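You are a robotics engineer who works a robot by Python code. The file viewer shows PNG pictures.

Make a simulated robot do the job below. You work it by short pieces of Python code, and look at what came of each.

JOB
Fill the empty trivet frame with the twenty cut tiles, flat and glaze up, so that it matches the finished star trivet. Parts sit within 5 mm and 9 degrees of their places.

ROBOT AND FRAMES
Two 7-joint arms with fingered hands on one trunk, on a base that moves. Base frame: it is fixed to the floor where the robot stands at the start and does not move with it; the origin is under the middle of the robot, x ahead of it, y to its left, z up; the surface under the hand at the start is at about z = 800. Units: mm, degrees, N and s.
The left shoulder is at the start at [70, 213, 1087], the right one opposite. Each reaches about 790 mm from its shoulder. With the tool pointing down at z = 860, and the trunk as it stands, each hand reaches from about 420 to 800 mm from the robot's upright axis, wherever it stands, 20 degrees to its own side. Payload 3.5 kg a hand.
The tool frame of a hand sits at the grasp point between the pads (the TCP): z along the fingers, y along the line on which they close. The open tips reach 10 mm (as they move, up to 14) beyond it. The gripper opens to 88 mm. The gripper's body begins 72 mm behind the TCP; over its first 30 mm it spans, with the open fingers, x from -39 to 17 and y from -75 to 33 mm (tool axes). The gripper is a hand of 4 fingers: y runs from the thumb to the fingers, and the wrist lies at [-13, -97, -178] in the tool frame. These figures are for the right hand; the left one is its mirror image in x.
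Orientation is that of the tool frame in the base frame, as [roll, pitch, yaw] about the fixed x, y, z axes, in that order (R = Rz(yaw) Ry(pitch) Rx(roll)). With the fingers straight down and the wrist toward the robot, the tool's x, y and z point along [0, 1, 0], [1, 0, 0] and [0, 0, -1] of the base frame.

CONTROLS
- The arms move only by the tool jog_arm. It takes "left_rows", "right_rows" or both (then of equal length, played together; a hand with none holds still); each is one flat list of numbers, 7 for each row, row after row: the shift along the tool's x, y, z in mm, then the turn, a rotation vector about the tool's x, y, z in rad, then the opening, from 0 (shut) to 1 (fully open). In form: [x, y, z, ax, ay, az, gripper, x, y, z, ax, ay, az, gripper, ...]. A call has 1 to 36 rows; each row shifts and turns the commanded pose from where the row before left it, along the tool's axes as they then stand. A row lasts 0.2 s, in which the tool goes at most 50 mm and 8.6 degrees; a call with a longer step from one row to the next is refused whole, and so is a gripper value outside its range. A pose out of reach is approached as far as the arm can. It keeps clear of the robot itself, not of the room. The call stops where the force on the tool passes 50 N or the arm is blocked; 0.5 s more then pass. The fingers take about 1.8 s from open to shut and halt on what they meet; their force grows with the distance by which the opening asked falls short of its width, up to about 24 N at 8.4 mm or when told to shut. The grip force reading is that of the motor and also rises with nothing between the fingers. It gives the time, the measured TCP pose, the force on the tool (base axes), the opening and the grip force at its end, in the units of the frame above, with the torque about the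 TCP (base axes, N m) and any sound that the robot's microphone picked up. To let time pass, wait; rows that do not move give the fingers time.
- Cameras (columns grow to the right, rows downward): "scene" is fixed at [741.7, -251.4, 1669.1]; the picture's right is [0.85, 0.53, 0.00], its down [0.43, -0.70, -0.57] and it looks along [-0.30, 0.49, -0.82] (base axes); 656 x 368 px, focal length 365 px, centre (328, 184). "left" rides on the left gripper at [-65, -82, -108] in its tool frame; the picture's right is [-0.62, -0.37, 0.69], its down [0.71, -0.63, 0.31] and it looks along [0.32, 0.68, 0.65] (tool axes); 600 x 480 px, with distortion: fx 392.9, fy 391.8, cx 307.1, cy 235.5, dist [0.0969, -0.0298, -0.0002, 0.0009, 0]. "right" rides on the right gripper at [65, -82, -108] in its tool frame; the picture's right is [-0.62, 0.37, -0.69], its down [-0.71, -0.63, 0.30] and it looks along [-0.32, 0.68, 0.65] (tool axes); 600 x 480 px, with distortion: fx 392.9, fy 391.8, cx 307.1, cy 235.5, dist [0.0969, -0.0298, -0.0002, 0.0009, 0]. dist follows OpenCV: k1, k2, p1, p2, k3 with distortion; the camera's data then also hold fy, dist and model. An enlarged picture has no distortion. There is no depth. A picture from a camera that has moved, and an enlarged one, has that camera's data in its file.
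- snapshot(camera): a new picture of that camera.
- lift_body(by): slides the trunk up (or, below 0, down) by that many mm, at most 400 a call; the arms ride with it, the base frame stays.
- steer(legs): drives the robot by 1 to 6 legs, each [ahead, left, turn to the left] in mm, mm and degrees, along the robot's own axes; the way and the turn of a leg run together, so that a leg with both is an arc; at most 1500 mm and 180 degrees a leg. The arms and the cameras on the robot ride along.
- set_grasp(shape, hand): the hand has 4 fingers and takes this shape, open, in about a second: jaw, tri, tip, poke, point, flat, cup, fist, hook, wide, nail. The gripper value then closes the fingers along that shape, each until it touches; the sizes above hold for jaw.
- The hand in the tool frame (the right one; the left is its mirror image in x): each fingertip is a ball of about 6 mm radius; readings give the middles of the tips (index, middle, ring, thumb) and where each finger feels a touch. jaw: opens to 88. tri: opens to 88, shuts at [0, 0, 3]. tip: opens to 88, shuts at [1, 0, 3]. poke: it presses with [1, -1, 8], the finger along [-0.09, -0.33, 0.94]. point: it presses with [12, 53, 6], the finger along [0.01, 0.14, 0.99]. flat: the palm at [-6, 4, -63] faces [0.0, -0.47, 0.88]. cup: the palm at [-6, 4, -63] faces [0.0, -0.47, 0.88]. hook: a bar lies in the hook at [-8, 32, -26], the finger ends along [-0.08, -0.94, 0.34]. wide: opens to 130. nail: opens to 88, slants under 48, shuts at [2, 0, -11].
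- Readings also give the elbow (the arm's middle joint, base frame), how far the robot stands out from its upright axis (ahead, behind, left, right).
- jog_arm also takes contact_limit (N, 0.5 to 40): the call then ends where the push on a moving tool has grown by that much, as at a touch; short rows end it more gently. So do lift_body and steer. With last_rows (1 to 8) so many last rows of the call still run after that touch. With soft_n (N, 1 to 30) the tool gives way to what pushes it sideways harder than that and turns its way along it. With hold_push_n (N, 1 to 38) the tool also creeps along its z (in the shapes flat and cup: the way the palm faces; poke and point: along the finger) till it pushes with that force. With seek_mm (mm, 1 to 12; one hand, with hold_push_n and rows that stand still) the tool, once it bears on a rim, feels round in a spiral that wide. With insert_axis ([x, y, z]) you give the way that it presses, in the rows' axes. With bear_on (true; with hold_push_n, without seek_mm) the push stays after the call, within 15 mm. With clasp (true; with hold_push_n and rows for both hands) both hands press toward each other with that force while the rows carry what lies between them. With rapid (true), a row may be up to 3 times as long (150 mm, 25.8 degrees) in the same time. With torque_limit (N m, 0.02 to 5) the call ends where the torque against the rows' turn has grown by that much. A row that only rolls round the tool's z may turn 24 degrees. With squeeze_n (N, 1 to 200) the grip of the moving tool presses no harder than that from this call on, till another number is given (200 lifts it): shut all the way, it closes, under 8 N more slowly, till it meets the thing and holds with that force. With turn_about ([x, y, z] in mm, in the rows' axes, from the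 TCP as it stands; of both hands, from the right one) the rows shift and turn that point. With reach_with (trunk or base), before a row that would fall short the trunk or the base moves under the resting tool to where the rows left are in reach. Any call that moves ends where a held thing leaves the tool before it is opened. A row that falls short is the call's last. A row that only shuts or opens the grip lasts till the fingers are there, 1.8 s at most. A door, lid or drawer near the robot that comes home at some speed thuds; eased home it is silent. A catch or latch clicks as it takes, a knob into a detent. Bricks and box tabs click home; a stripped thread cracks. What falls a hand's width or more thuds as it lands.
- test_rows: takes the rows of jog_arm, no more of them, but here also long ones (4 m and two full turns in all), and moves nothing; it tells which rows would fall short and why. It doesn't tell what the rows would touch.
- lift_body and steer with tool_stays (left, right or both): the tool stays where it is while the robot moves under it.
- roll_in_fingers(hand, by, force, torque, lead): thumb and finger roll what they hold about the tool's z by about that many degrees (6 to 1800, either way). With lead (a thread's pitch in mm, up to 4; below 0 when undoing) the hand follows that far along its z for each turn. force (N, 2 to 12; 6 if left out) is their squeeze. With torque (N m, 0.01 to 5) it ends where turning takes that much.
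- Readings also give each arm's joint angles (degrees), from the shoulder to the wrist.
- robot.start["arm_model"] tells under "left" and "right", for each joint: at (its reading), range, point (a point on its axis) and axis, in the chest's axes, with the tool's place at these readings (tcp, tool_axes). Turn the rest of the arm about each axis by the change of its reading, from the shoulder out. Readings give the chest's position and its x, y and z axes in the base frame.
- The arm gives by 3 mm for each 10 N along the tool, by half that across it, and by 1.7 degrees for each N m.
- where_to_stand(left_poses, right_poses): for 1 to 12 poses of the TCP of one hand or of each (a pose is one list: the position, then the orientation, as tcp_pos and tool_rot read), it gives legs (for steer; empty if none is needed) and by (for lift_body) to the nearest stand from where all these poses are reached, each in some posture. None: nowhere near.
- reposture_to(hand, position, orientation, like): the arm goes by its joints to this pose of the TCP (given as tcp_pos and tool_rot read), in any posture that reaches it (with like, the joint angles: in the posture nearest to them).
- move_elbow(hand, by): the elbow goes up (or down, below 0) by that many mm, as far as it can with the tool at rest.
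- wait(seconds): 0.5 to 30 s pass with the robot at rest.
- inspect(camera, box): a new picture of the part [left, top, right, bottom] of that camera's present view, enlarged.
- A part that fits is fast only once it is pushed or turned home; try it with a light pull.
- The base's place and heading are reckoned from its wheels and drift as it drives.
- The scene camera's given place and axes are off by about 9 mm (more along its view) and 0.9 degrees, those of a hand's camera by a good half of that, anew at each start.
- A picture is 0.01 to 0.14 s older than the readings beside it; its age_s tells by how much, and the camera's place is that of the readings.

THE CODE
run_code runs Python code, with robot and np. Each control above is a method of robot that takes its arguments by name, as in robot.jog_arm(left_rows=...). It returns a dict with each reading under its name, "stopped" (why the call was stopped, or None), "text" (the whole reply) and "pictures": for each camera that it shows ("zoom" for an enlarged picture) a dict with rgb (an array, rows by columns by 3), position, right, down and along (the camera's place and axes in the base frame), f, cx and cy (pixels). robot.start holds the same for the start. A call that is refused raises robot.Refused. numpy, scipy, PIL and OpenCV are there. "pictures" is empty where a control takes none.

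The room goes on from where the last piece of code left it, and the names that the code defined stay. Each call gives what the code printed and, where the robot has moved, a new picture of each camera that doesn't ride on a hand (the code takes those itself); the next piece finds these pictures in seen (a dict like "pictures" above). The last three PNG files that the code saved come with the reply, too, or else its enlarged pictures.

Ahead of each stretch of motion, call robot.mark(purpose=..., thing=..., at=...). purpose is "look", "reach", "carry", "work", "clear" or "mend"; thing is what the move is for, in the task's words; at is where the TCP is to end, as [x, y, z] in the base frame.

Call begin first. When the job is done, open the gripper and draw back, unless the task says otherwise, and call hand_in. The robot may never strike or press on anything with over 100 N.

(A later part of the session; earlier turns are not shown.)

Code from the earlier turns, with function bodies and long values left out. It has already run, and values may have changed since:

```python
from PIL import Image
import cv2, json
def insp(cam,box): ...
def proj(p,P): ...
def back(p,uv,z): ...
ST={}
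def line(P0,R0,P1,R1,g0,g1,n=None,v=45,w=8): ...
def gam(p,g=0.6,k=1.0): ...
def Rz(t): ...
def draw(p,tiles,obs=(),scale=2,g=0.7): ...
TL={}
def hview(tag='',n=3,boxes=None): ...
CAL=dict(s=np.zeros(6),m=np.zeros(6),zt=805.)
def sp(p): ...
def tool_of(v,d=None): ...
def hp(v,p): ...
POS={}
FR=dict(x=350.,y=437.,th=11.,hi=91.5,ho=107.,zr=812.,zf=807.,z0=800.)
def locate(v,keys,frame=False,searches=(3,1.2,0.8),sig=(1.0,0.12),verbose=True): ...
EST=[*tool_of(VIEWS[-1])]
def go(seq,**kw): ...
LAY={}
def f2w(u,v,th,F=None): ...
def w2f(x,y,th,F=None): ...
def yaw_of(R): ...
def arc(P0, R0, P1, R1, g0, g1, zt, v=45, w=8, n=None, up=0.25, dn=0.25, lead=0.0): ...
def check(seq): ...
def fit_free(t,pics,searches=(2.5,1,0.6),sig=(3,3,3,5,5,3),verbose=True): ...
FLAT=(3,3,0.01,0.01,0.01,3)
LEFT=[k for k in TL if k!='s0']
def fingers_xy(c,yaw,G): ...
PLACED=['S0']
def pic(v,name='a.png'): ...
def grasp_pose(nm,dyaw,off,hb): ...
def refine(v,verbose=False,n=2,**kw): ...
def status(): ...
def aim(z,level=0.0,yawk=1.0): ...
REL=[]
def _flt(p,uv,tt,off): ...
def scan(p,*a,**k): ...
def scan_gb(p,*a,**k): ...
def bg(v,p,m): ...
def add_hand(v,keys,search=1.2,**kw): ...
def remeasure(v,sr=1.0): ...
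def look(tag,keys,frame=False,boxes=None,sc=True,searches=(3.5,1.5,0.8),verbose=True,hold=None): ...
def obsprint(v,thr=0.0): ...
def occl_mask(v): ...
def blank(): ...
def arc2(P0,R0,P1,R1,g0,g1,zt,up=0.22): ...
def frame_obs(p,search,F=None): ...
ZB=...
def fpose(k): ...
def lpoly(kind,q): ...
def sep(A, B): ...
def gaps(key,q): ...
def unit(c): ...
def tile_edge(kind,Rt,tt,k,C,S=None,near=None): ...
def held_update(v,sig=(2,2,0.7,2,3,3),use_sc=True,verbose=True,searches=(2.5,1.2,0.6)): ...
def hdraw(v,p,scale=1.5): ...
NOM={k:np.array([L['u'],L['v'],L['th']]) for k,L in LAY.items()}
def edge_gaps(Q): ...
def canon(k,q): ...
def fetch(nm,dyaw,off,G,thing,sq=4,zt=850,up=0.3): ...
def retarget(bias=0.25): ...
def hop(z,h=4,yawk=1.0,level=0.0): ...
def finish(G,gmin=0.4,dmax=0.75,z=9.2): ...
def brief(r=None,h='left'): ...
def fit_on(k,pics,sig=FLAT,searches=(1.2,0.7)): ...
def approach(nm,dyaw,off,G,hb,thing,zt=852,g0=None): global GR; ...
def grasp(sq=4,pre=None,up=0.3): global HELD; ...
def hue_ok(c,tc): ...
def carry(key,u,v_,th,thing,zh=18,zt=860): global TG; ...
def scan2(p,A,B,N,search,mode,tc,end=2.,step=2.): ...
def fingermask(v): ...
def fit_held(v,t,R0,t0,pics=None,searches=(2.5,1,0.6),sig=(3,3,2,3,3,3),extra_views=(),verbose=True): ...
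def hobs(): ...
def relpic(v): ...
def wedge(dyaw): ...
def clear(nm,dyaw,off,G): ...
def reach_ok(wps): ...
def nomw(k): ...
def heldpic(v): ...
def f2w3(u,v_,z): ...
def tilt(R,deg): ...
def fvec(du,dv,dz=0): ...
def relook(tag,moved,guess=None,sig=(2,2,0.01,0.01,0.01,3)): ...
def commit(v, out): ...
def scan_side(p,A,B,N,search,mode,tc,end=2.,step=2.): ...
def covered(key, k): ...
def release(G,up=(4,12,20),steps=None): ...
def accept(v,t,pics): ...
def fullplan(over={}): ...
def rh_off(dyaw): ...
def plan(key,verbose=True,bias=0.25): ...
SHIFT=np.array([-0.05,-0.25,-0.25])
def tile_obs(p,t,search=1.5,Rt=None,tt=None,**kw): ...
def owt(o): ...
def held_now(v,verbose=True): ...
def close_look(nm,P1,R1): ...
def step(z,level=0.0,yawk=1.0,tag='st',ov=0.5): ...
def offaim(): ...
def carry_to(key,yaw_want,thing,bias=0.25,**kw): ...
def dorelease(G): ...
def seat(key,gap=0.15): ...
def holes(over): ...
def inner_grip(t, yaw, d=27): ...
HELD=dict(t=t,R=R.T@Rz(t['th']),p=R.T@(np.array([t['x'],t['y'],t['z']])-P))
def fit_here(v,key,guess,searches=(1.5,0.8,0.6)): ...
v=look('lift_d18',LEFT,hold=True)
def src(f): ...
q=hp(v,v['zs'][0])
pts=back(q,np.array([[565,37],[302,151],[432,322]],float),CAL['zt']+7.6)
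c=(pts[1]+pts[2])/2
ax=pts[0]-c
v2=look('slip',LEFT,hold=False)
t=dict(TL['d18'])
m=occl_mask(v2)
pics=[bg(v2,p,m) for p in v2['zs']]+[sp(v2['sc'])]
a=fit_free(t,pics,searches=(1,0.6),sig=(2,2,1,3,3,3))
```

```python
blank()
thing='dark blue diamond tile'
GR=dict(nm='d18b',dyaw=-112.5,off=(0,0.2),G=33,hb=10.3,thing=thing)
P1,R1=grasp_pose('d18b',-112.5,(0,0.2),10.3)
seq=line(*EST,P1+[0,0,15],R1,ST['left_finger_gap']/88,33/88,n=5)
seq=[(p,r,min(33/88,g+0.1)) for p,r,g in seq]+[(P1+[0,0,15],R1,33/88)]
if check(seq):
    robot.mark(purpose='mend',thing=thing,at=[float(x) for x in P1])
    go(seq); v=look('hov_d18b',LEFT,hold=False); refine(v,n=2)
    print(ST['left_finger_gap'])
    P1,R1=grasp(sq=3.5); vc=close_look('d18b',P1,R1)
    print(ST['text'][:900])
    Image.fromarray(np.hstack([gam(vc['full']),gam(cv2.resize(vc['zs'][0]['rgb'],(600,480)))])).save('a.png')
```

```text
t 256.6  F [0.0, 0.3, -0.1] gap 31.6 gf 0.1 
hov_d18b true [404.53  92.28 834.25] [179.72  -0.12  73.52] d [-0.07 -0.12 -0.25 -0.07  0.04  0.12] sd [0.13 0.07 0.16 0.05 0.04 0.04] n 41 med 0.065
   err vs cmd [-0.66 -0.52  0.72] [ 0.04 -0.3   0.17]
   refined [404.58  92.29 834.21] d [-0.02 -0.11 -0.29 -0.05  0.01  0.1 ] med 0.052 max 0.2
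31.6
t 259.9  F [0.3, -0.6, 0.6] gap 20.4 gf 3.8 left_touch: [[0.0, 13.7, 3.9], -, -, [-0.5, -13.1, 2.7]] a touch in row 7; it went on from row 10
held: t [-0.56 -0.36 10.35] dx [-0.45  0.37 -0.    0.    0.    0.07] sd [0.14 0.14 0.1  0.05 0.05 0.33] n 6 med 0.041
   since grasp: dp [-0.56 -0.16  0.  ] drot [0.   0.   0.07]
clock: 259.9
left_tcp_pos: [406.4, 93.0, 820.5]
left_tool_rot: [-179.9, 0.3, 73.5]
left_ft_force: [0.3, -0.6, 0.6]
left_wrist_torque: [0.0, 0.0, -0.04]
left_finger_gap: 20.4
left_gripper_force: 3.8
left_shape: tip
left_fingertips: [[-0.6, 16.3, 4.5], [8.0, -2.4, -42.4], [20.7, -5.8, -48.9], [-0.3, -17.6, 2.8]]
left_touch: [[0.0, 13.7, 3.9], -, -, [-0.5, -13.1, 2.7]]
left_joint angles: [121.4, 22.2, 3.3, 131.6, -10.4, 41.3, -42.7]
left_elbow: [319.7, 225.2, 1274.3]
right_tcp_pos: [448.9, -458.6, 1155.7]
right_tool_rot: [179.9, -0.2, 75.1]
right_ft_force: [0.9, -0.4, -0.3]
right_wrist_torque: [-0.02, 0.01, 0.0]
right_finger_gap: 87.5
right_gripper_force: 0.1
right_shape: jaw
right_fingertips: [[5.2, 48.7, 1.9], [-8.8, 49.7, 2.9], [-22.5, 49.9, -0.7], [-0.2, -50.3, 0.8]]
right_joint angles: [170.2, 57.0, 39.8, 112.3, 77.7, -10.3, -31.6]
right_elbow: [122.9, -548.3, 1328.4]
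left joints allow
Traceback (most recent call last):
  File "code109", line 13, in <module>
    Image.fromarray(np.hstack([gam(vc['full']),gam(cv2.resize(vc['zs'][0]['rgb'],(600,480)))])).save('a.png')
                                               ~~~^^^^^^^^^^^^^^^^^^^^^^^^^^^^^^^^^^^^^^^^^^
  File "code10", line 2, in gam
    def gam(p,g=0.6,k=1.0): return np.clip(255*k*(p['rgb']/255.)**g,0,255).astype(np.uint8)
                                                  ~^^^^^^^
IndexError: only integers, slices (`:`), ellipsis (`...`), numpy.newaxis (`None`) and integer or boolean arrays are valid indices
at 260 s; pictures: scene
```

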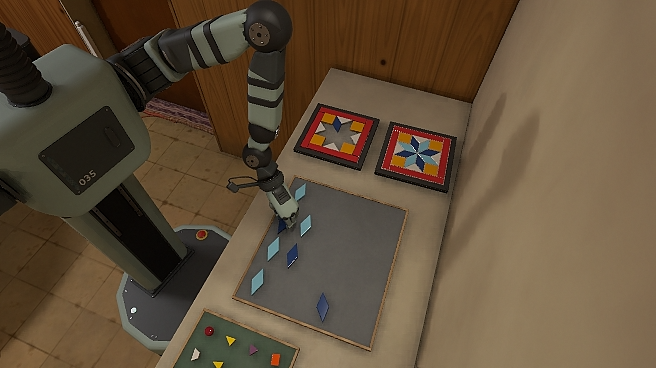

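```python
blank()
v=carry_to('D3',12,thing,bias=0.45)
print('seat',seat('D3',0.25))
pic(v)
```

```text
plan D3 [ 14.   -35.03 292.03] off nominal [-0.15 -0.89 -0.47] {'S3': 1.18, 'Q3': 0.96, 'T3': 0.85, 'D1': 3.48} tightest later [('Q0', 'D0', 0.96), ('D0', 'L0', 1.02), ('Q3', 'L0', 1.03)]
yaw -16.6 -> 11.4 rows 16
t 263.9  F [-0.1, -0.1, -0.9] gap 19.6 gf 3.6 left_touch: [[0.3, 13.8, 4.2], -, -, [0.5, -12.8, 3.3]]
hov_D3 true [389.35 409.83 840.02] [-179.71   -0.17  101.05] d [ 0.05 -0.77 -0.28  0.07  0.01  0.05] sd [0.05 0.04 0.08 0.04 0.05 0.03] n 40 med 0.046
   err vs cmd [ 1.71  1.44 -0.72] [ 0.11  0.32 -0.31]
   refined [389.33 409.84 840.06] d [ 0.03 -0.76 -0.24  0.06  0.01  0.05] med 0.04 max 0.4
held: t [-0.58  0.08 10.83] dx [-0.19 -0.4  -0.48  0.25  0.23 -0.88] sd [0.11 0.12 0.13 0.26 0.27 0.28] n 13 med 0.053
   since grasp: dp [-0.02  0.44  0.48] drot [ 0.25  0.23 -0.88]
   tile at (array([ 16.57, -33.91, 111.08]), np.float64(16.83), array([ 0.47, -0.03])) aim [  14.25  -34.99 -247.72]
plan D3 [ 13.99 -35.06 292.03] off nominal [-0.15 -0.91 -0.47] {'S3': 1.14, 'Q3': 0.96, 'T3': 0.84, 'D1': 3.51} tightest later [('Q0', 'D0', 0.95), ('D0', 'L0', 1.02), ('Q3', 'L0', 1.02)]
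seat [ 0.65228319 -2.6580916  -0.71757645]
at 264 s; pictures: scene, a.png
```

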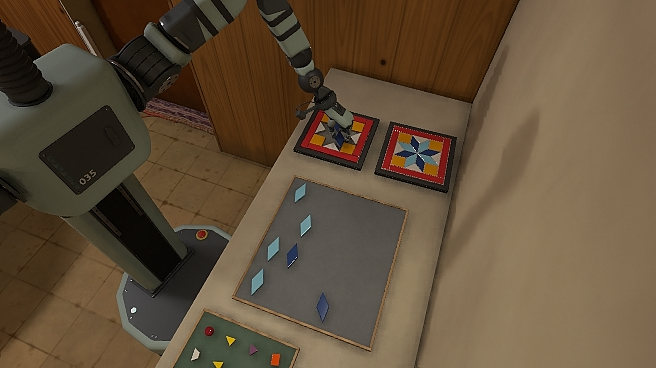

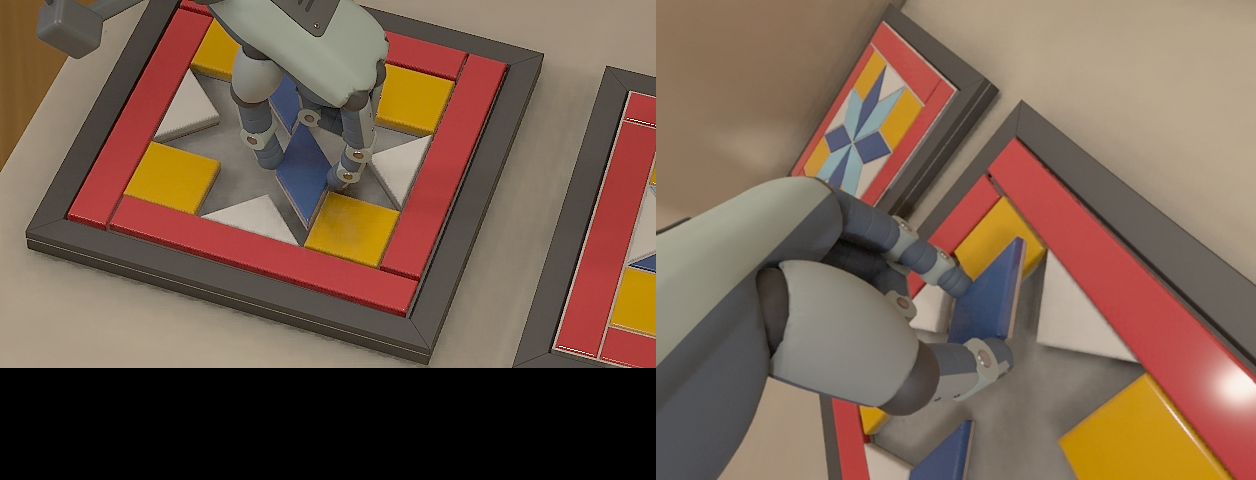

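```python
blank()
v=step(9.4); d,z,g=offaim(); pic(v)
```

```text
side step [-1.67 -1.25 -7.43]
t 264.9  F [-0.2, -0.4, -0.7] gap 19.6 gf 3.7 left_touch: [[-0.2, 14.1, 3.6], -, -, [-0.4, -12.4, 3.2]]
st_D3 true [388.27 407.79 832.48] [-179.65   -0.16  102.28] d [ 0.67  0.59  0.68  0.07 -0.03  0.18] sd [0.05 0.04 0.07 0.05 0.04 0.03] n 36 med 0.045
   err vs cmd [ 0.61 -0.81 -0.15] [-0.01  0.05  0.03]
held: t [-0.62  0.02 10.79] dx [-0.21 -0.33 -0.44  0.26  0.13 -0.72] sd [0.11 0.13 0.14 0.27 0.28 0.29] n 14 med 0.058
   since grasp: dp [-0.07  0.39  0.44] drot [ 0.26  0.13 -0.72]
   tile at (array([ 15.06, -35.76, 112.46]), np.float64(9.29), array([ 0.53, -0.15])) aim [  14.24  -35.01 -247.72]
   off aim [ 0.82 -0.75  0.18] z 9.29 gaps at entry {'S3': 0.5, 'Q3': -0.16, 'T3': 0.98, 'D1': 4.29}
at 265 s; pictures: scene, a.png
```

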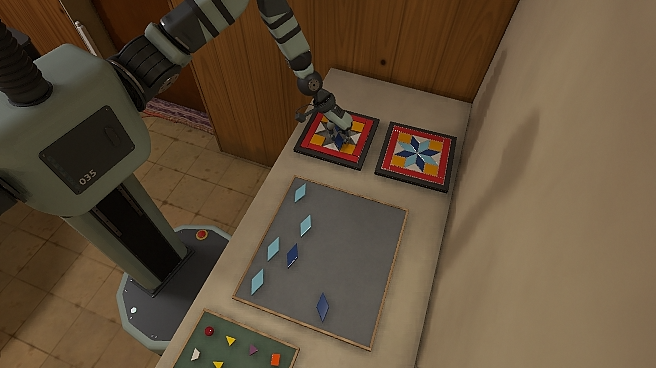

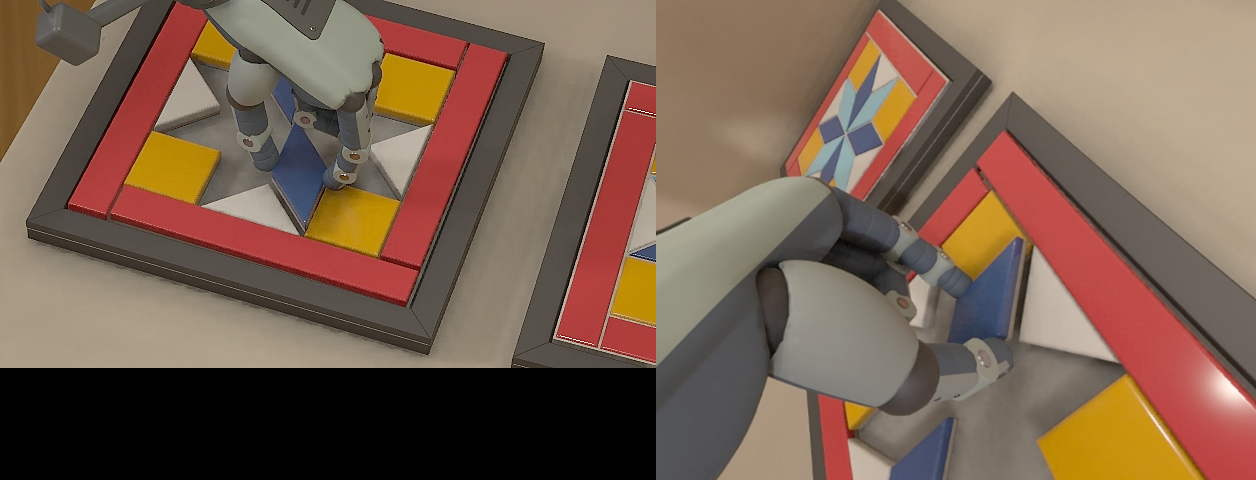

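```python
blank()
TG['v']-=0.25
v=step(9.3,yawk=0.0,ov=0.2); d,z,g=offaim()
if g>0.35 and np.hypot(*d[:2])<0.9 and abs(d[2])<1: v=dorelease(34)
else: pic(v)
```

```text
side step [-0.72  0.26  0.01]
t 265.6  F [0.0, 0.7, -0.6] gap 19.6 gf 3.6 left_touch: [[0.7, 14.3, 4.2], -, -, [-0.8, -13.1, 3.4]]
st_D3 true [387.04 408.   832.64] [-179.67   -0.15  102.27] d [ 0.44  0.5  -0.26  0.07 -0.06  0.17] sd [0.05 0.04 0.08 0.05 0.04 0.03] n 36 med 0.045
   err vs cmd [-0.51 -0.05  0.16] [-0.   -0.02 -0.  ]
held: t [-0.62  0.03 10.78] dx [-0.21 -0.34 -0.43  0.26  0.18 -0.8 ] sd [0.11 0.12 0.14 0.26 0.27 0.28] n 13 med 0.062
   since grasp: dp [-0.06  0.39  0.43] drot [ 0.26  0.18 -0.8 ]
   tile at (array([ 13.92, -35.3 , 112.38]), np.float64(9.47), array([ 0.51, -0.08])) aim [  14.24  -35.26 -247.72]
   off aim [-0.32 -0.04  0.1 ] z 9.47 gaps at entry {'S3': 0.92, 'Q3': 1.03, 'T3': 0.5, 'D1': 3.19}
t 268.0  F [0.5, -0.1, 0.5] gap 33.6 gf 0.1 
rel_D3 true [387.65 407.47 853.19] [-179.75   -0.16  102.33] d [ 0.25  0.57 -0.01  0.07 -0.04  0.03] sd [0.05 0.05 0.11 0.05 0.05 0.03] n 41 med 0.042
   err vs cmd [ 0.61 -0.53  0.55] [ 0.02 -0.08  0.06]
D3 uvth [ 14.67 -34.12 111.06] dz,tilt [-0.01 -0.11  0.09] sd [0.15 0.11 0.16 0.7  0.52 0.29] n 10 med 0.023
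   refined [387.62 407.47 853.24] d [ 0.22  0.57  0.04  0.04 -0.02  0.03] med 0.03 max 0.4
   rests at [ 14.63 -34.   111.18] off nominal [ 0.49  0.15 -1.32] shift on release (tool xy, deg) [1.3  0.72] -1.2
[('S3', 1, 0, 21, [-0.26, -0.18]), ('Q2', 1, 0, 5, [0.39, 0.4])]
   gaps {'S3': 2.0, 'Q3': 0.35, 'T3': 1.77, 'D1': 4.69}
at 268 s; pictures: scene, a.png
```

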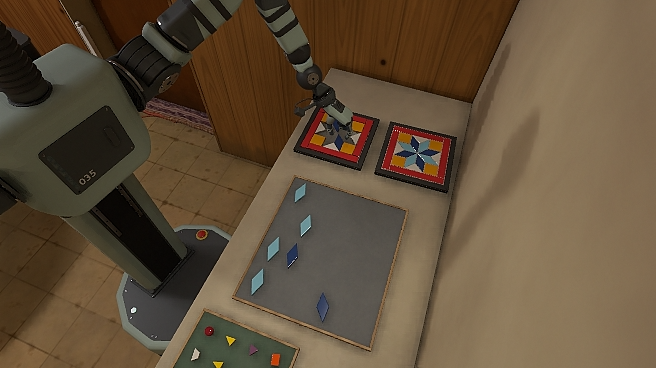

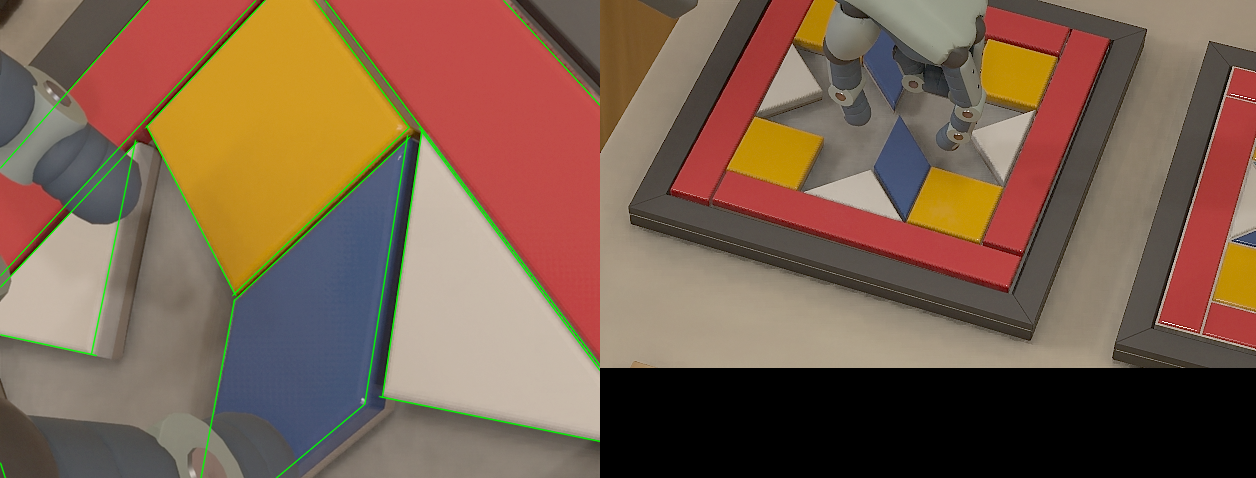

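```python
blank()
print('as is, D0/D2 planned'); 
holes({'D0':np.array([0.3,0.3,0]),'D2':np.array([-1.8,-0.7,0])})
print('as is, D0/D2 seated')
holes({'D0':np.array([1.5,1.0,0]),'D2':np.array([-3,-1.1,0])})
print('seated all')
holes({'D3':np.array([0.65,-2.4,-0.7]),'D0':np.array([1.5,1.0,0]),'D2':np.array([-3,-1.1,0])})
fullplan()
for r in REL: 
    print(r[0], r[1][0].round(2), r[1][1], r[1][2].round(2))
print(EST[0],yaw_of(EST[1]))
```

```text
as is, D0/D2 planned
   L0 [ 0.56 -0.17 -1.1 ] [('L0T0', [0.7, 1.0]), ('D0L0', [1.6, 0.9]), ('Q3L0', [1.3, 1.0]), ('L0D3', [0.9, 0.8])]
   L1 [-0.92  0.68  0.04] [('Q0L1', [2.0, 2.0]), ('L1D0', [2.2, 2.2]), ('L1T1', [2.1, 2.3]), ('D1L1', [1.9, 2.5])]
   L2 [-0.09  0.53 -0.92] [('Q1L2', [2.2, 1.8]), ('D1L2', [1.5, 1.4]), ('L2T2', [1.3, 2.0]), ('D2L2', [2.4, 1.8])]
   L3 [-0.17 -0.2  -0.73] [('Q2L3', [1.7, 1.9]), ('D2L3', [2.3, 1.8]), ('L3T3', [2.0, 1.9]), ('L3D3', [2.1, 1.7])]
as is, D0/D2 seated
   L0 [ 0.19  0.17 -1.35] [('L0T0', [0.7, 1.2]), ('D0L0', [2.0, 1.1]), ('Q3L0', [1.6, 1.1]), ('L0D3', [0.9, 0.9])]
   L1 [-0.91  0.44  0.15] [('Q0L1', [2.0, 2.1]), ('L1D0', [2.4, 2.3]), ('L1T1', [2.3, 2.4]), ('D1L1', [1.9, 2.5])]
   L2 [ 0.13  0.33 -1.04] [('Q1L2', [2.4, 1.9]), ('D1L2', [1.5, 1.4]), ('L2T2', [1.3, 2.1]), ('D2L2', [2.6, 1.9])]
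   L3 [-0.17  0.21 -0.61] [('Q2L3', [1.7, 2.0]), ('D2L3', [2.5, 2.1]), ('L3T3', [2.3, 2.1]), ('L3D3', [2.1, 1.7])]
seated all
   L0 [-1.09  0.24 -0.52] [('L0T0', [1.7, 1.6]), ('D0L0', [1.9, 1.5]), ('Q3L0', [1.6, 1.7]), ('L0D3', [1.7, 1.6])]
   L1 [-0.91  0.44  0.15] [('Q0L1', [2.0, 2.1]), ('L1D0', [2.4, 2.3]), ('L1T1', [2.3, 2.4]), ('D1L1', [1.9, 2.5])]
   L2 [ 0.13  0.33 -1.04] [('Q1L2', [2.4, 1.9]), ('D1L2', [1.5, 1.4]), ('L2T2', [1.3, 2.1]), ('D2L2', [2.6, 1.9])]
   L3 [-0.09  0.32 -0.48] [('Q2L3', [1.7, 2.1]), ('D2L3', [2.4, 2.1]), ('L3T3', [2.3, 2.1]), ('L3D3', [2.0, 1.8])]
{'D0': [-2.2, -0.2, -1.1], 'L0': [0.6, -0.2, -1.1], 'L1': [-1.1, 1.5, -0.9], 'D2': [0.1, 0.2, -0.5], 'L2': [-0.5, 0.9, -0.7], 'L3': [-0.2, -0.7, -1.0]}
[('Q0D0', 0.81), ('Q0L1', 1.64), ('D0T0', 1.35), ('L0T0', 0.74), ('D0L0', 0.99), ('L1D0', 1.45), ('Q3L0', 0.89), ('L0D3', 0.78), ('Q1L2', 1.61), ('L1T1', 1.34), ('D1L1', 1.79), ('D1L2', 1.39), ('Q2D2', 1.56), ('Q2L3', 1.75), ('D2T2', 1.46), ('L2T2', 1.28), ('D2L2', 1.64), ('D2L3', 1.48), ('L3T3', 1.56), ('L3D3', 1.66)]
mean 1.5 min 0.74
S2 [-80.05 -11.61  90.09] 6.8 [-1.08 -0.07]
S3 [ 10.94 -80.07   0.22] 5.58 [-1.28 -0.58]
S1 [-10.9   79.45   0.62] 4.92 [-3.35 -1.85]
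Q3 [ 47.41 -49.17  -0.41] 8.37 [0.41 0.44]
Q2 [-49.18 -48.72  -0.4 ] 9.21 [-0.36  1.37]
Q0 [48.75 48.7   0.34] 9.8 [-1.09  0.87]
Q1 [-47.92  49.86   0.45] 8.68 [-0.76  1.28]
T2 [-59.42   1.32  -0.21] 9.12 [-1.96  2.05]
T3 [ -0.4  -59.01  89.45] 9.44 [-0.77 -0.58]
T1 [ -0.58  59.9  -89.61] 8.76 [0.36 1.69]
T0 [  58.66    0.88 -180.1 ] 8.39 [ 0.82 -0.12]
D1 [-13.34  34.49 113.69] 8.84 [0.59 0.35]
D3 [ 13.92 -35.3  112.38] 9.47 [ 0.51 -0.08]
[387.61745272 407.46759443 853.23678851] 12.326093145563542
at 268 s; pictures: none, as the robot has not moved
```

```python
blank()
def index_uv(P=None,R=None):
    P=EST[0] if P is None else P; R=EST[1] if R is None else R
    tp=np.array(ST['left_fingertips']); w=P+R@tp[0]; return np.array(w2f(w[0],w[1],0)[:2]), w[2]-FR['zf']
def poly_of(key): return lpoly(LAY[key]['kind'],fpose(key))
print(ST['left_fingertips'],ST['left_finger_gap'])
A=poly_of('D3'); print(A.round(1))
# inner face toward the L0 hole
i_in=np.argmin(np.linalg.norm(A,axis=1)); j=np.argmax(A[:,0]+A[:,1]*0.0-1000*(np.linalg.norm(A,axis=1)>50)); a_,b_=A[i_in],A[j]
e=(b_-a_)/np.linalg.norm(b_-a_); nrm=np.array([-e[1],e[0]]); nrm*=np.sign(nrm@(a_-A.mean(0)))
dirv=np.array([-0.35,-0.94]); c0=A.mean(0)
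s_=((a_-c0)@nrm)/(-dirv@nrm); cp=c0-dirv*s_; print('contact',cp,nrm)
ic=cp+nrm*5.8-dirv*2.5
R1=EST[1]; tp=np.array(ST['left_fingertips'])[0]
x,y,_=f2w(ic[0],ic[1],0); P1=np.array([x,y,0])-R1@np.array([tp[0],tp[1],0]); P1[2]=FR['zf']+10.35+2.2
g=34/88; P0=EST[0]
seq=[(np.r_[P0[:2]+(P1-P0)[:2]*a,z],R1,g) for a,z in ((0.25,P0[2]-2),(0.7,P0[2]-8),(0.97,P1[2]+12),(1,P1[2]+6),(1,P1[2]+2),(1,P1[2]))]
print(P0,P1)
robot.mark(purpose='work',thing=thing,at=[float(q) for q in P1])
go(seq+[seq[-1]])
v,out=relook('n_D3',['D3'])
iu,iz=index_uv(); print('index',iu,iz,'clear',(iu-a_)@nrm-5.8)
pic(v)
```

```text
[[-0.4, 22.8, 2.8], [8.9, -3.2, -39.8], [20.8, -5.6, -46.5], [0.0, -24.3, 2.5]] 33.6
[[  1.8  -0.8]
 [  0.9 -39.3]
 [ 27.5 -67.2]
 [ 28.4 -28.7]]
contact [ 19.90707459 -19.81906445] [0.72315533 0.69068544]
[387.61745272 407.46759443 853.23678851] [371.19410042 426.5580276  824.96216237]
t 269.5  F [-0.6, -0.5, -0.7] gap 33.6 gf 0.0 
n_D3 true [370.84 426.64 823.88] [-179.59   -0.09  102.18] d [-0.46  0.24  0.68 -0.01  0.01 -0.02] sd [0.05 0.03 0.06 0.04 0.03 0.03] n 47 med 0.037
   err vs cmd [-0.36  0.08 -1.09] [-0.07  0.13 -0.15]
D3 uvth [ 14.64 -34.22 110.93] dz,tilt [-0.  0.  0.] sd [0.09 0.04 0.01 0.01 0.01 0.12] n 11 med 0.03
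index [ 24.6244792 -13.3643256] 8.500007882309319 clear 2.0696103946814803
at 270 s; pictures: scene, a.png
```

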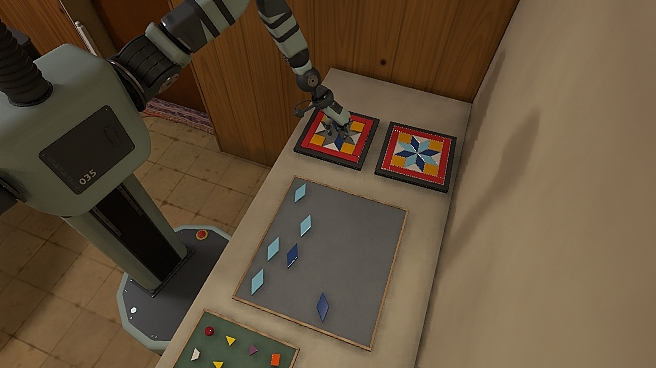

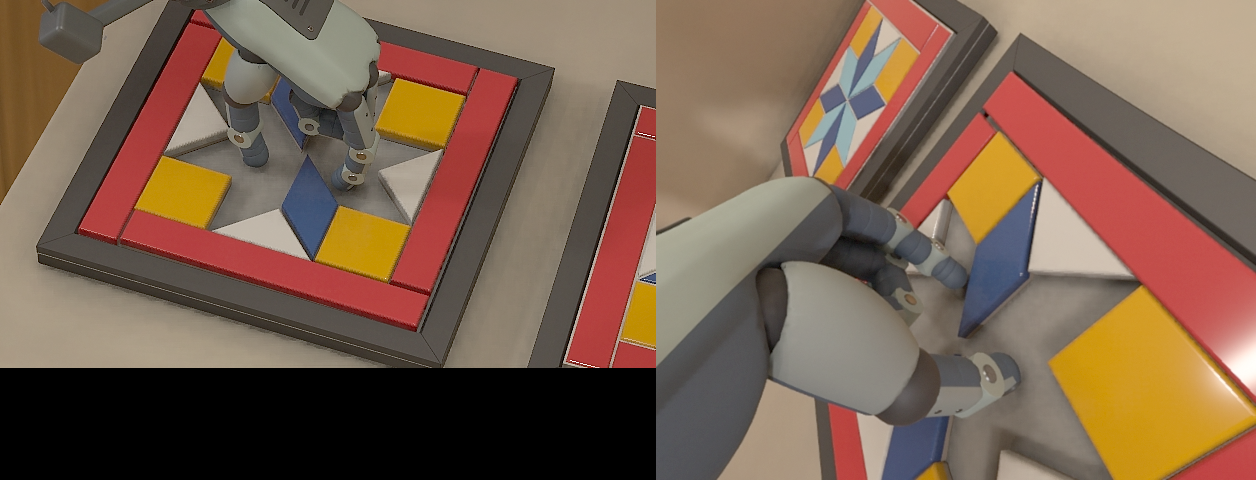

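```python
blank()
P0,R0=EST; dw=(Rz(FR['th'])@np.r_[dirv,0])*3.9
go([(P0+dw*a,R0,g) for a in (0.35,0.7,0.92,1,1)],contact_limit=2.5)
v,out=relook('n2_D3',['D3','T3','Q3','S3'])
iu,iz=index_uv(); print('index',iu,iz,'clear to old face',(iu-a_)@nrm-5.8)
for k,t in out.items(): print(k,fpose(k).round(2),'->',np.round(w2f(t['x'],t['y'],t['th']),2))
pic(v)
```

```text
t 270.7  F [0.0, 0.3, 0.6] gap 33.6 gf 0.0 
n2_D3 true [369.75 422.85 824.42] [-179.65   -0.07  102.1 ] d [ 0.15 -0.15 -0.08 -0.04  0.04 -0.1 ] sd [0.07 0.05 0.08 0.05 0.04 0.04] n 19 med 0.016
   err vs cmd [-0.49  0.07  0.55] [-0.   -0.07 -0.07]
D3 uvth [ 13.82 -35.1  111.18] dz,tilt [-0.  0. -0.] sd [0.1  0.04 0.01 0.01 0.01 0.12] n 12 med 0.017
T3 uvth [  0.14 -59.88  89.1 ] dz,tilt [ 0. -0.  0.] sd [0.07 0.08 0.01 0.01 0.01 0.22] n 6 med 0.025
Q3 uvth [ 47.93 -48.96  -0.52] dz,tilt [-0. -0.  0.] sd [0.06 0.05 0.01 0.01 0.01 0.22] n 7 med 0.041
S3 uvth [ 10.42 -79.03  -0.69] dz,tilt [ 0. -0. -0.] sd [0.06 0.03 0.01 0.01 0.01 0.05] n 11 med 0.034
index [ 22.79215274 -16.89158877] 9.07272885662735 clear to old face -1.6916755424282588
D3 [ 14.63 -34.   111.18] -> [ 13.82 -35.1  111.18]
T3 [  0.1  -59.89  89.2 ] -> [  0.14 -59.88  89.1 ]
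Q3 [ 47.96 -48.76  -0.62] -> [ 47.93 -48.96  -0.52]
S3 [ 10.47 -79.43  -0.64] -> [ 10.42 -79.03  -0.69]
at 271 s; pictures: scene, a.png
```

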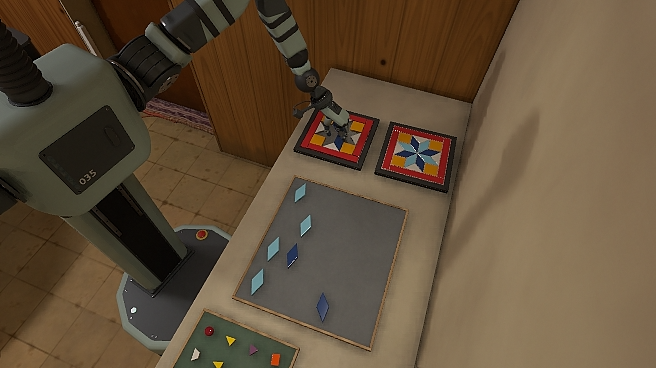

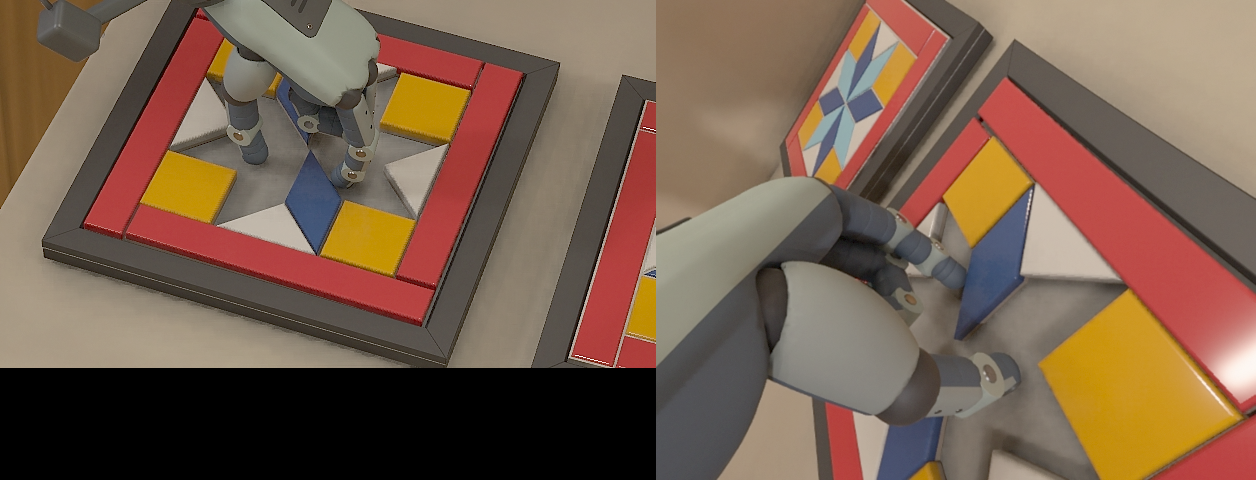

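```python
blank()
commit(v,{'D3':out['D3']})
holes({'D0':np.array([0.3,0.3,0]),'D2':np.array([-1.0,-0.4,0])})
fullplan()
for nm in LEFT:
    t=TL[nm]; print(nm,round(t['x'],1),round(t['y'],1),round(t['th'],1),[(dy,round((t['th']+dy+180)%360-180,1),clear(nm,dy,np.array([0,0.2]),33)) for dy in (-112.5,-67.5)])
for key in ('D0','D2','L0','L1','L2','L3'):
    print(key,[round((NOM[key][2]+FR['th']+dy+k*180+180)%360-180,1) for dy in (-112.5,-67.5) for k in (0,1)])
```

```text
refined [369.63 422.59 824.63] d [ 0.03 -0.41  0.13  0.04  0.11  0.05] med 0.024 max 0.33
   D3 [ 13.82 -35.1  111.33] off nominal [-0.32 -0.96 -1.17] {'S3': 0.85, 'Q3': 1.12, 'T3': 0.47, 'D1': 3.78}
   L0 [-0.37 -0.12 -0.5 ] [('L0T0', [1.4, 1.3]), ('D0L0', [1.5, 1.2]), ('Q3L0', [1.3, 1.3]), ('L0D3', [1.7, 1.2])]
   L1 [-0.93  0.68  0.  ] [('Q0L1', [2.0, 2.0]), ('L1D0', [2.2, 2.2]), ('L1T1', [2.2, 2.2]), ('D1L1', [1.9, 2.4])]
   L2 [-0.27  0.69 -0.79] [('Q1L2', [2.0, 1.7]), ('D1L2', [1.4, 1.4]), ('L2T2', [1.3, 1.9]), ('D2L2', [2.2, 1.7])]
   L3 [-0.58 -0.84 -0.6 ] [('Q2L3', [1.3, 1.6]), ('D2L3', [2.0, 1.6]), ('L3T3', [1.8, 1.7]), ('L3D3', [1.6, 1.3])]
{'D0': [-2.2, -0.3, -0.7], 'L0': [-0.2, -0.3, -0.5], 'L1': [-1.0, 1.6, -0.7], 'D2': [0.0, 0.2, -0.4], 'L2': [-0.5, 0.9, -0.6], 'L3': [-0.6, -1.1, -0.7]}
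[('Q0D0', 0.92), ('Q0L1', 1.69), ('D0T0', 1.52), ('L0T0', 1.26), ('D0L0', 1.01), ('L1D0', 1.57), ('Q3L0', 1.04), ('L0D3', 1.18), ('Q1L2', 1.6), ('L1T1', 1.43), ('D1L1', 1.8), ('D1L2', 1.36), ('Q2D2', 1.53), ('Q2L3', 1.28), ('D2T2', 1.43), ('L2T2', 1.26), ('D2L2', 1.6), ('D2L3', 1.47), ('L3T3', 1.54), ('L3D3', 1.25)]
mean 1.52 min 0.92
d3 607.5 -40.0 121.5 [(-112.5, 9.0, [(37.6, 'rim', 3.1), (38.5, 'rim', 2.2)]), (-67.5, 54.0, [(53.8, 'rim', 3.1), (22.1, 'rim', 2.2)])]
d13 476.0 27.8 106.0 [(-112.5, -6.5, [(53.4, 'l17', 3.1), (10.0, 'l17', 2.2)]), (-67.5, 38.5, [(42.4, 'l14', 3.1), (12.7, 'l17', 2.2)])]
l14 457.9 115.9 102.9 [(-112.5, -9.6, [(46.2, 'd13', 3.1), (49.7, 'l19', 2.2)]), (-67.5, 35.4, [(61.9, 'd13', 3.1), (41.8, 'd13', 2.2)])]
l15 443.1 -70.8 103.8 [(-112.5, -8.7, [(33.9, 'rim', 3.1), (7.7, 'rim', 2.2)]), (-67.5, 36.3, [(43.3, 'l17', 3.1), (8.4, 'rim', 2.2)])]
l17 425.0 17.3 103.1 [(-112.5, -9.4, [(12.0, 'd13', 3.1), (7.5, 'rim', 2.2)]), (-67.5, 35.6, [(13.4, 'd13', 3.1), (8.0, 'rim', 2.2)])]
l19 388.8 193.6 98.2 [(-112.5, -14.3, [(48.5, 'l14', 3.1), (7.8, 'rim', 2.2)]), (-67.5, 30.7, [(37.0, 'rim', 3.1), (6.8, 'rim', 2.2)])]
D0 [np.float64(-78.3), np.float64(101.7), np.float64(-33.3), np.float64(146.7)]
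D2 [np.float64(101.7), np.float64(-78.3), np.float64(146.7), np.float64(-33.3)]
L0 [np.float64(-123.3), np.float64(56.7), np.float64(-78.3), np.float64(101.7)]
L1 [np.float64(-33.3), np.float64(146.7), np.float64(11.7), np.float64(-168.3)]
L2 [np.float64(56.7), np.float64(-123.3), np.float64(101.7), np.float64(-78.3)]
L3 [np.float64(146.7), np.float64(-33.3), np.float64(-168.3), np.float64(11.7)]
at 271 s; pictures: none, as the robot has not moved
```

```python
blank()
def approach(nm,dyaw,off,G,hb,thing,zt=852,g0=None,pre=None):
    global GR
    GR=dict(nm=nm,dyaw=dyaw,off=off,G=G,hb=hb,thing=thing)
    P1,R1=grasp_pose(nm,dyaw,off,hb); g0=ST['left_finger_gap']/88 if g0 is None else g0
    pre=list(pre or []); P0,R0=(pre[-1][0],pre[-1][1]) if pre else EST
    seq=pre+arc2(P0,R0,P1+[0,0,15],R1,g0,G/88,max(zt,P0[2]))
    if not check(seq+[(P1,R1,G/88)] if len(seq)<36 else seq): return None
    robot.mark(purpose='reach',thing=thing,at=[float(x) for x in P1])
    go(seq); v=look('hov_'+nm,LEFT,hold=False); return v
def fetch(nm,dyaw,off,G,thing,sq=4,zt=850,up=0.3,pre=None,g0=None):
    v=approach(nm,dyaw,off,G,10.3,thing,zt=zt,pre=pre,g0=g0)
    if v is None: return None
    refine(v,n=2)
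    P1,R1=grasp(sq=sq,up=up); return close_look(nm,P1,R1)
def cpic(vc): Image.fromarray(np.hstack([gam(vc['full']),cv2.resize(gam(vc['zs'][0]),(600,480))])).save('a.png')
P0,R0=EST; bw=-(Rz(FR['th'])@np.r_[dirv,0])
pre=[(P0+bw*0.8+[0,0,2],R0,34/88),(P0+bw*1.5+[0,0,8],R0,34/88),(P0+bw*1.5+[0,0,15],R0,34/88)]
vc=fetch('d13',-112.5,(0,0.2),34,thing,sq=3.5,pre=pre,g0=34/88); cpic(vc)
```

```text
t 275.9  F [-0.6, -0.2, -1.0] gap 33.6 gf 0.2 
hov_d13 true [477.24  27.84 835.03] [-179.92   -0.06   83.89] d [-1.26  0.84  0.23  0.05 -0.12 -0.01] sd [0.07 0.06 0.12 0.07 0.05 0.03] n 33 med 0.06
   err vs cmd [1.07 0.03 1.48] [0.07 0.08 0.4 ]
   refined [477.26  27.81 835.09] d [-1.24  0.81  0.29  0.03 -0.09 -0.01] med 0.059 max 0.17
t 279.5  F [0.6, -0.5, -0.5] gap 25.3 gf 4.0 left_touch: [[-0.8, 13.3, 3.7], -, -, [0.5, -14.5, 3.0]] a touch in row 7; it went on from row 10
held: t [-0.16 -0.7  10.35] dx [ 0.04  0.52 -0.    0.    0.    0.33] sd [0.14 0.15 0.1  0.05 0.05 0.35] n 6 med 0.042
   since grasp: dp [-0.16 -0.5   0.  ] drot [0.   0.   0.33]
at 280 s; pictures: scene, a.png
```

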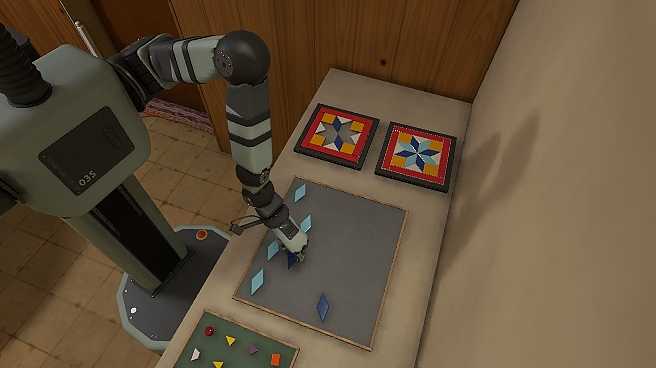

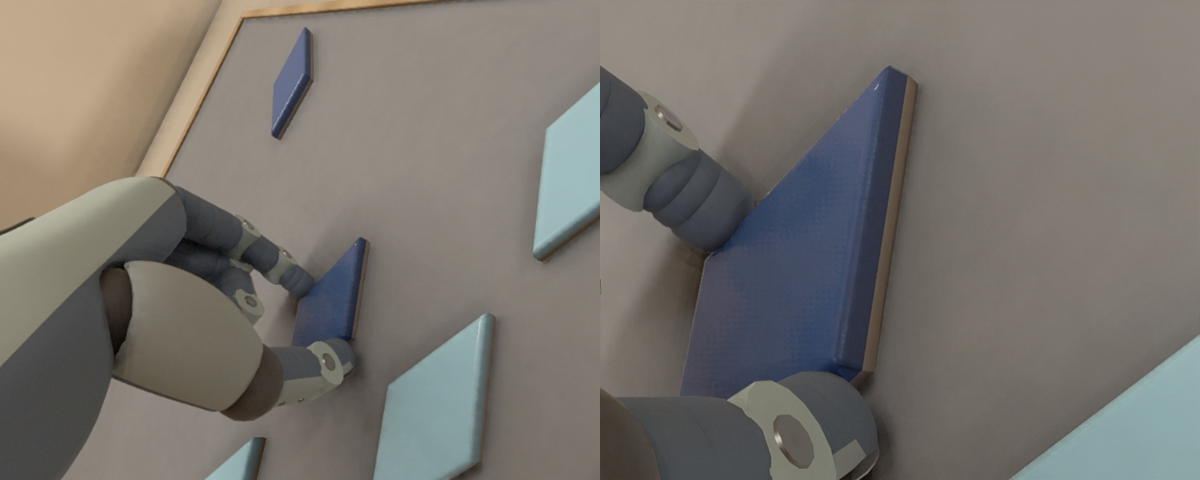

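```python
blank()
print(ST['left_fingertips'])
v=carry_to('D0',-78,thing,bias=0.3)
print('seat',seat('D0',0.25))
pic(v)
```

```text
[[-0.4, 18.1, 3.3], [6.9, -2.5, -43.2], [20.6, -5.8, -50.1], [0.8, -18.4, 1.6]]
plan D0 [32.44 14.02 21.74] off nominal [-1.7  -0.12 -0.76] {'S0': 3.36, 'Q0': 0.73, 'T0': 1.28, 'D1': 3.68, 'D3': 2.76} tightest later [('D0', 'L0', 1.11), ('Q3', 'L0', 1.16), ('L0', 'D3', 1.22)]
yaw -6.5 -> -79.2 rows 20
t 284.6  F [0.5, 0.8, -1.0] gap 24.5 gf 3.5 left_touch: [[0.1, 13.8, 3.1], -, -, [0.5, -12.8, 4.3]]
hov_D0 true [398.73 459.41 838.57] [179.47  -0.37  10.77] d [-0.47 -0.99 -0.63  0.06  0.05 -0.03] sd [0.03 0.04 0.04 0.02 0.03 0.01] n 77 med 0.058
   err vs cmd [ 3.03  0.84 -2.2 ] [-0.45 -0.46 -0.05]
   refined [398.76 459.52 838.59] d [-0.44 -0.88 -0.61  0.06  0.05 -0.02] med 0.039 max 0.6
held: t [ 0.96 -0.24 10.94] dx [ 0.85 -0.86 -0.59 -0.13 -0.5  -3.24] sd [0.13 0.13 0.13 0.29 0.23 0.29] n 11 med 0.064
   since grasp: dp [1.12 0.46 0.59] drot [-0.13 -0.5  -3.24]
   tile at (array([36.81, 13.5 , 18.71]), np.float64(15.22), array([-0.74, -0.66])) aim [32.48 13.77 21.99]
plan D0 [32.45 14.04 21.72] off nominal [-1.69 -0.1  -0.78] {'S0': 3.34, 'Q0': 0.72, 'T0': 1.27, 'D1': 3.64, 'D3': 2.57} tightest later [('D0', 'L0', 1.11), ('Q3', 'L0', 1.16), ('L0', 'D3', 1.19)]
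seat [ 0.58523831  0.50758199 -0.33981918]
at 285 s; pictures: scene, a.png
```

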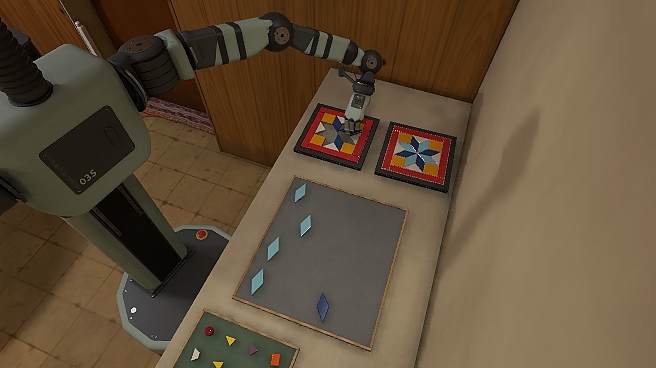

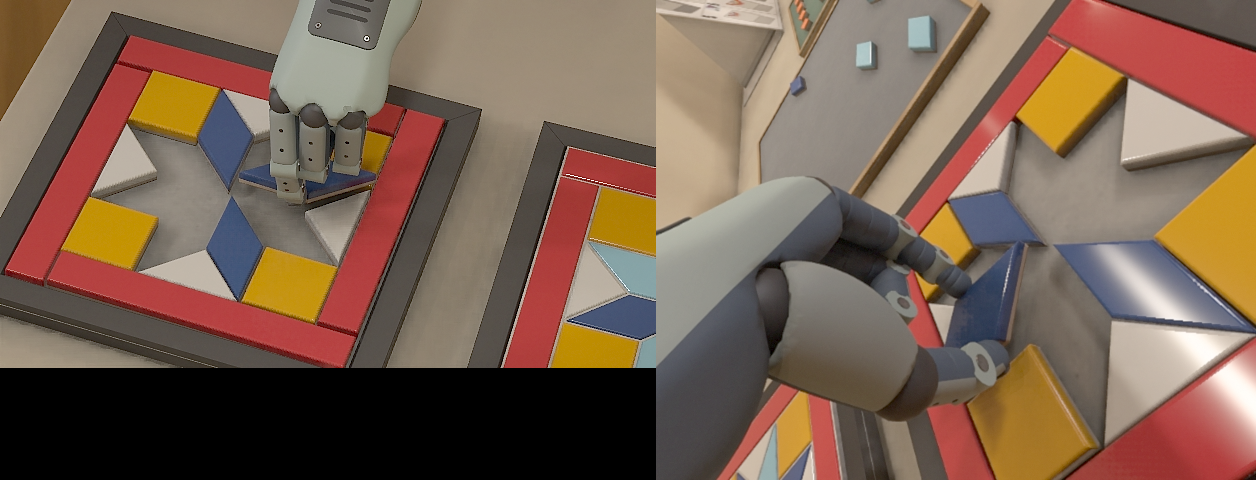

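```python
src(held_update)
ims=[hdraw(v,v['zs'][i],scale=1.3) for i in (0,7)]
print(type(ims[0]))
Image.fromarray(np.hstack([np.array(i) for i in ims])).save('a.png')
print(ST['left_fingertips'],ST['left_touch'])
```

```text
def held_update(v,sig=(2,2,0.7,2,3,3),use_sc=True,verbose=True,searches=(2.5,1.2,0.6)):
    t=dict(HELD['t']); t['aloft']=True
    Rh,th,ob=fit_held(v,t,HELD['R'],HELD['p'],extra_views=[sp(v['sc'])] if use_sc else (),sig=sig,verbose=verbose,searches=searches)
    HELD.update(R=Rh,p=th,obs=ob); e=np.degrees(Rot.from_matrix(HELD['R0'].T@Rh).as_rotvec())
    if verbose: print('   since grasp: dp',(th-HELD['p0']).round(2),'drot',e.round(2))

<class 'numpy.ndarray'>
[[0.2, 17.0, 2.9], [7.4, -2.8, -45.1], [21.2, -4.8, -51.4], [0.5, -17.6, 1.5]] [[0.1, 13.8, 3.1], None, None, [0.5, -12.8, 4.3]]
at 285 s; pictures: a.png
```

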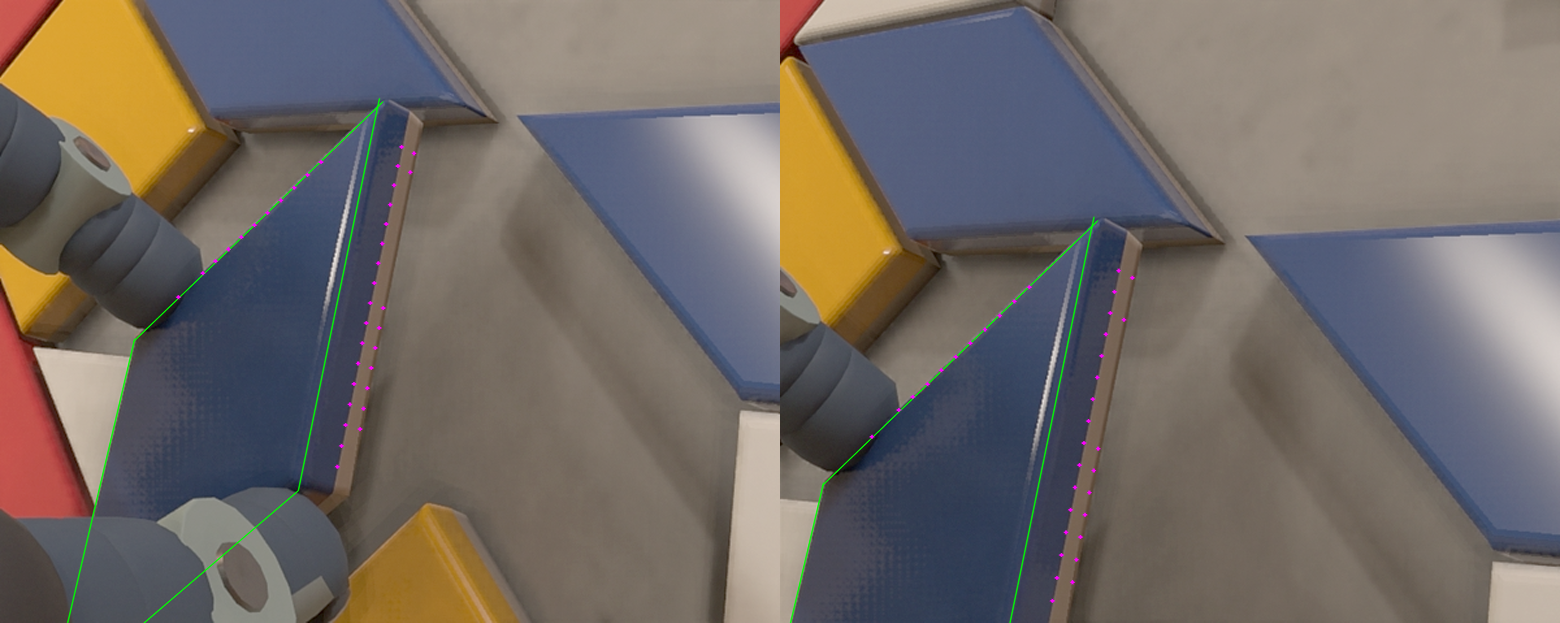

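```python
keepH=dict(HELD)
held_update(v,sig=(1.5,1.5,1,3,3,3),searches=(1.2,0.8,0.5)); status()
print([(o['k'],o['near'],len(o['r']) if hasattr(o['r'],'__len__') else 0,np.round(o.get('res',0),2)) for o in HELD['obs']])
P,R=tool_of(v); t=dict(HELD['t']); t['aloft']=True; t['R']=R@HELD['R']; t['t']=P+R@HELD['p']
q=sp(v['sc']); c=proj(q,t['t']); 
z=insp('scene',[float(x) for x in (325,105,381,147)]); qz=sp(z)
im=draw(qz,[t],tile_obs(qz,t,0.8,t['R'],t['t']),scale=1.3,g=0.6)
Image.fromarray(np.vstack([cv2.resize(gam(z),im.shape[1::-1]),im])).save('a.png')
```

```text
held: t [ 1.23 -0.   11.04] dx [ 0.18 -0.32 -0.1  -1.24 -0.53  0.06] sd [0.17 0.15 0.14 1.   0.34 0.3 ] n 10 med 0.022
   since grasp: dp [1.39 0.7  0.69] drot [-1.39 -1.   -3.19]
   tile at (array([37.08, 13.25, 18.78]), np.float64(15.12), array([-1.98, -1.19])) aim [32.5  13.79 21.97]
[(1, 2, 2, array([-0., -0.])), (1, 3, 2, array([0.05, 0.07])), (2, 0, 2, array([-0.02, -0.01])), (1, 2, 2, array([0.01, 0.03])), (2, 0, 2, array([0.05, 0.05])), (1, 2, 2, array([-0.02, -0.01])), (1, 3, 2, array([0.05, 0.06])), (2, 0, 2, array([-0.03, -0.01])), (0, 0, 2, array([ 0.06, -0.06])), (1, 0, 2, array([-0.  ,  0.01]))]
at 285 s; pictures: a.png
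```

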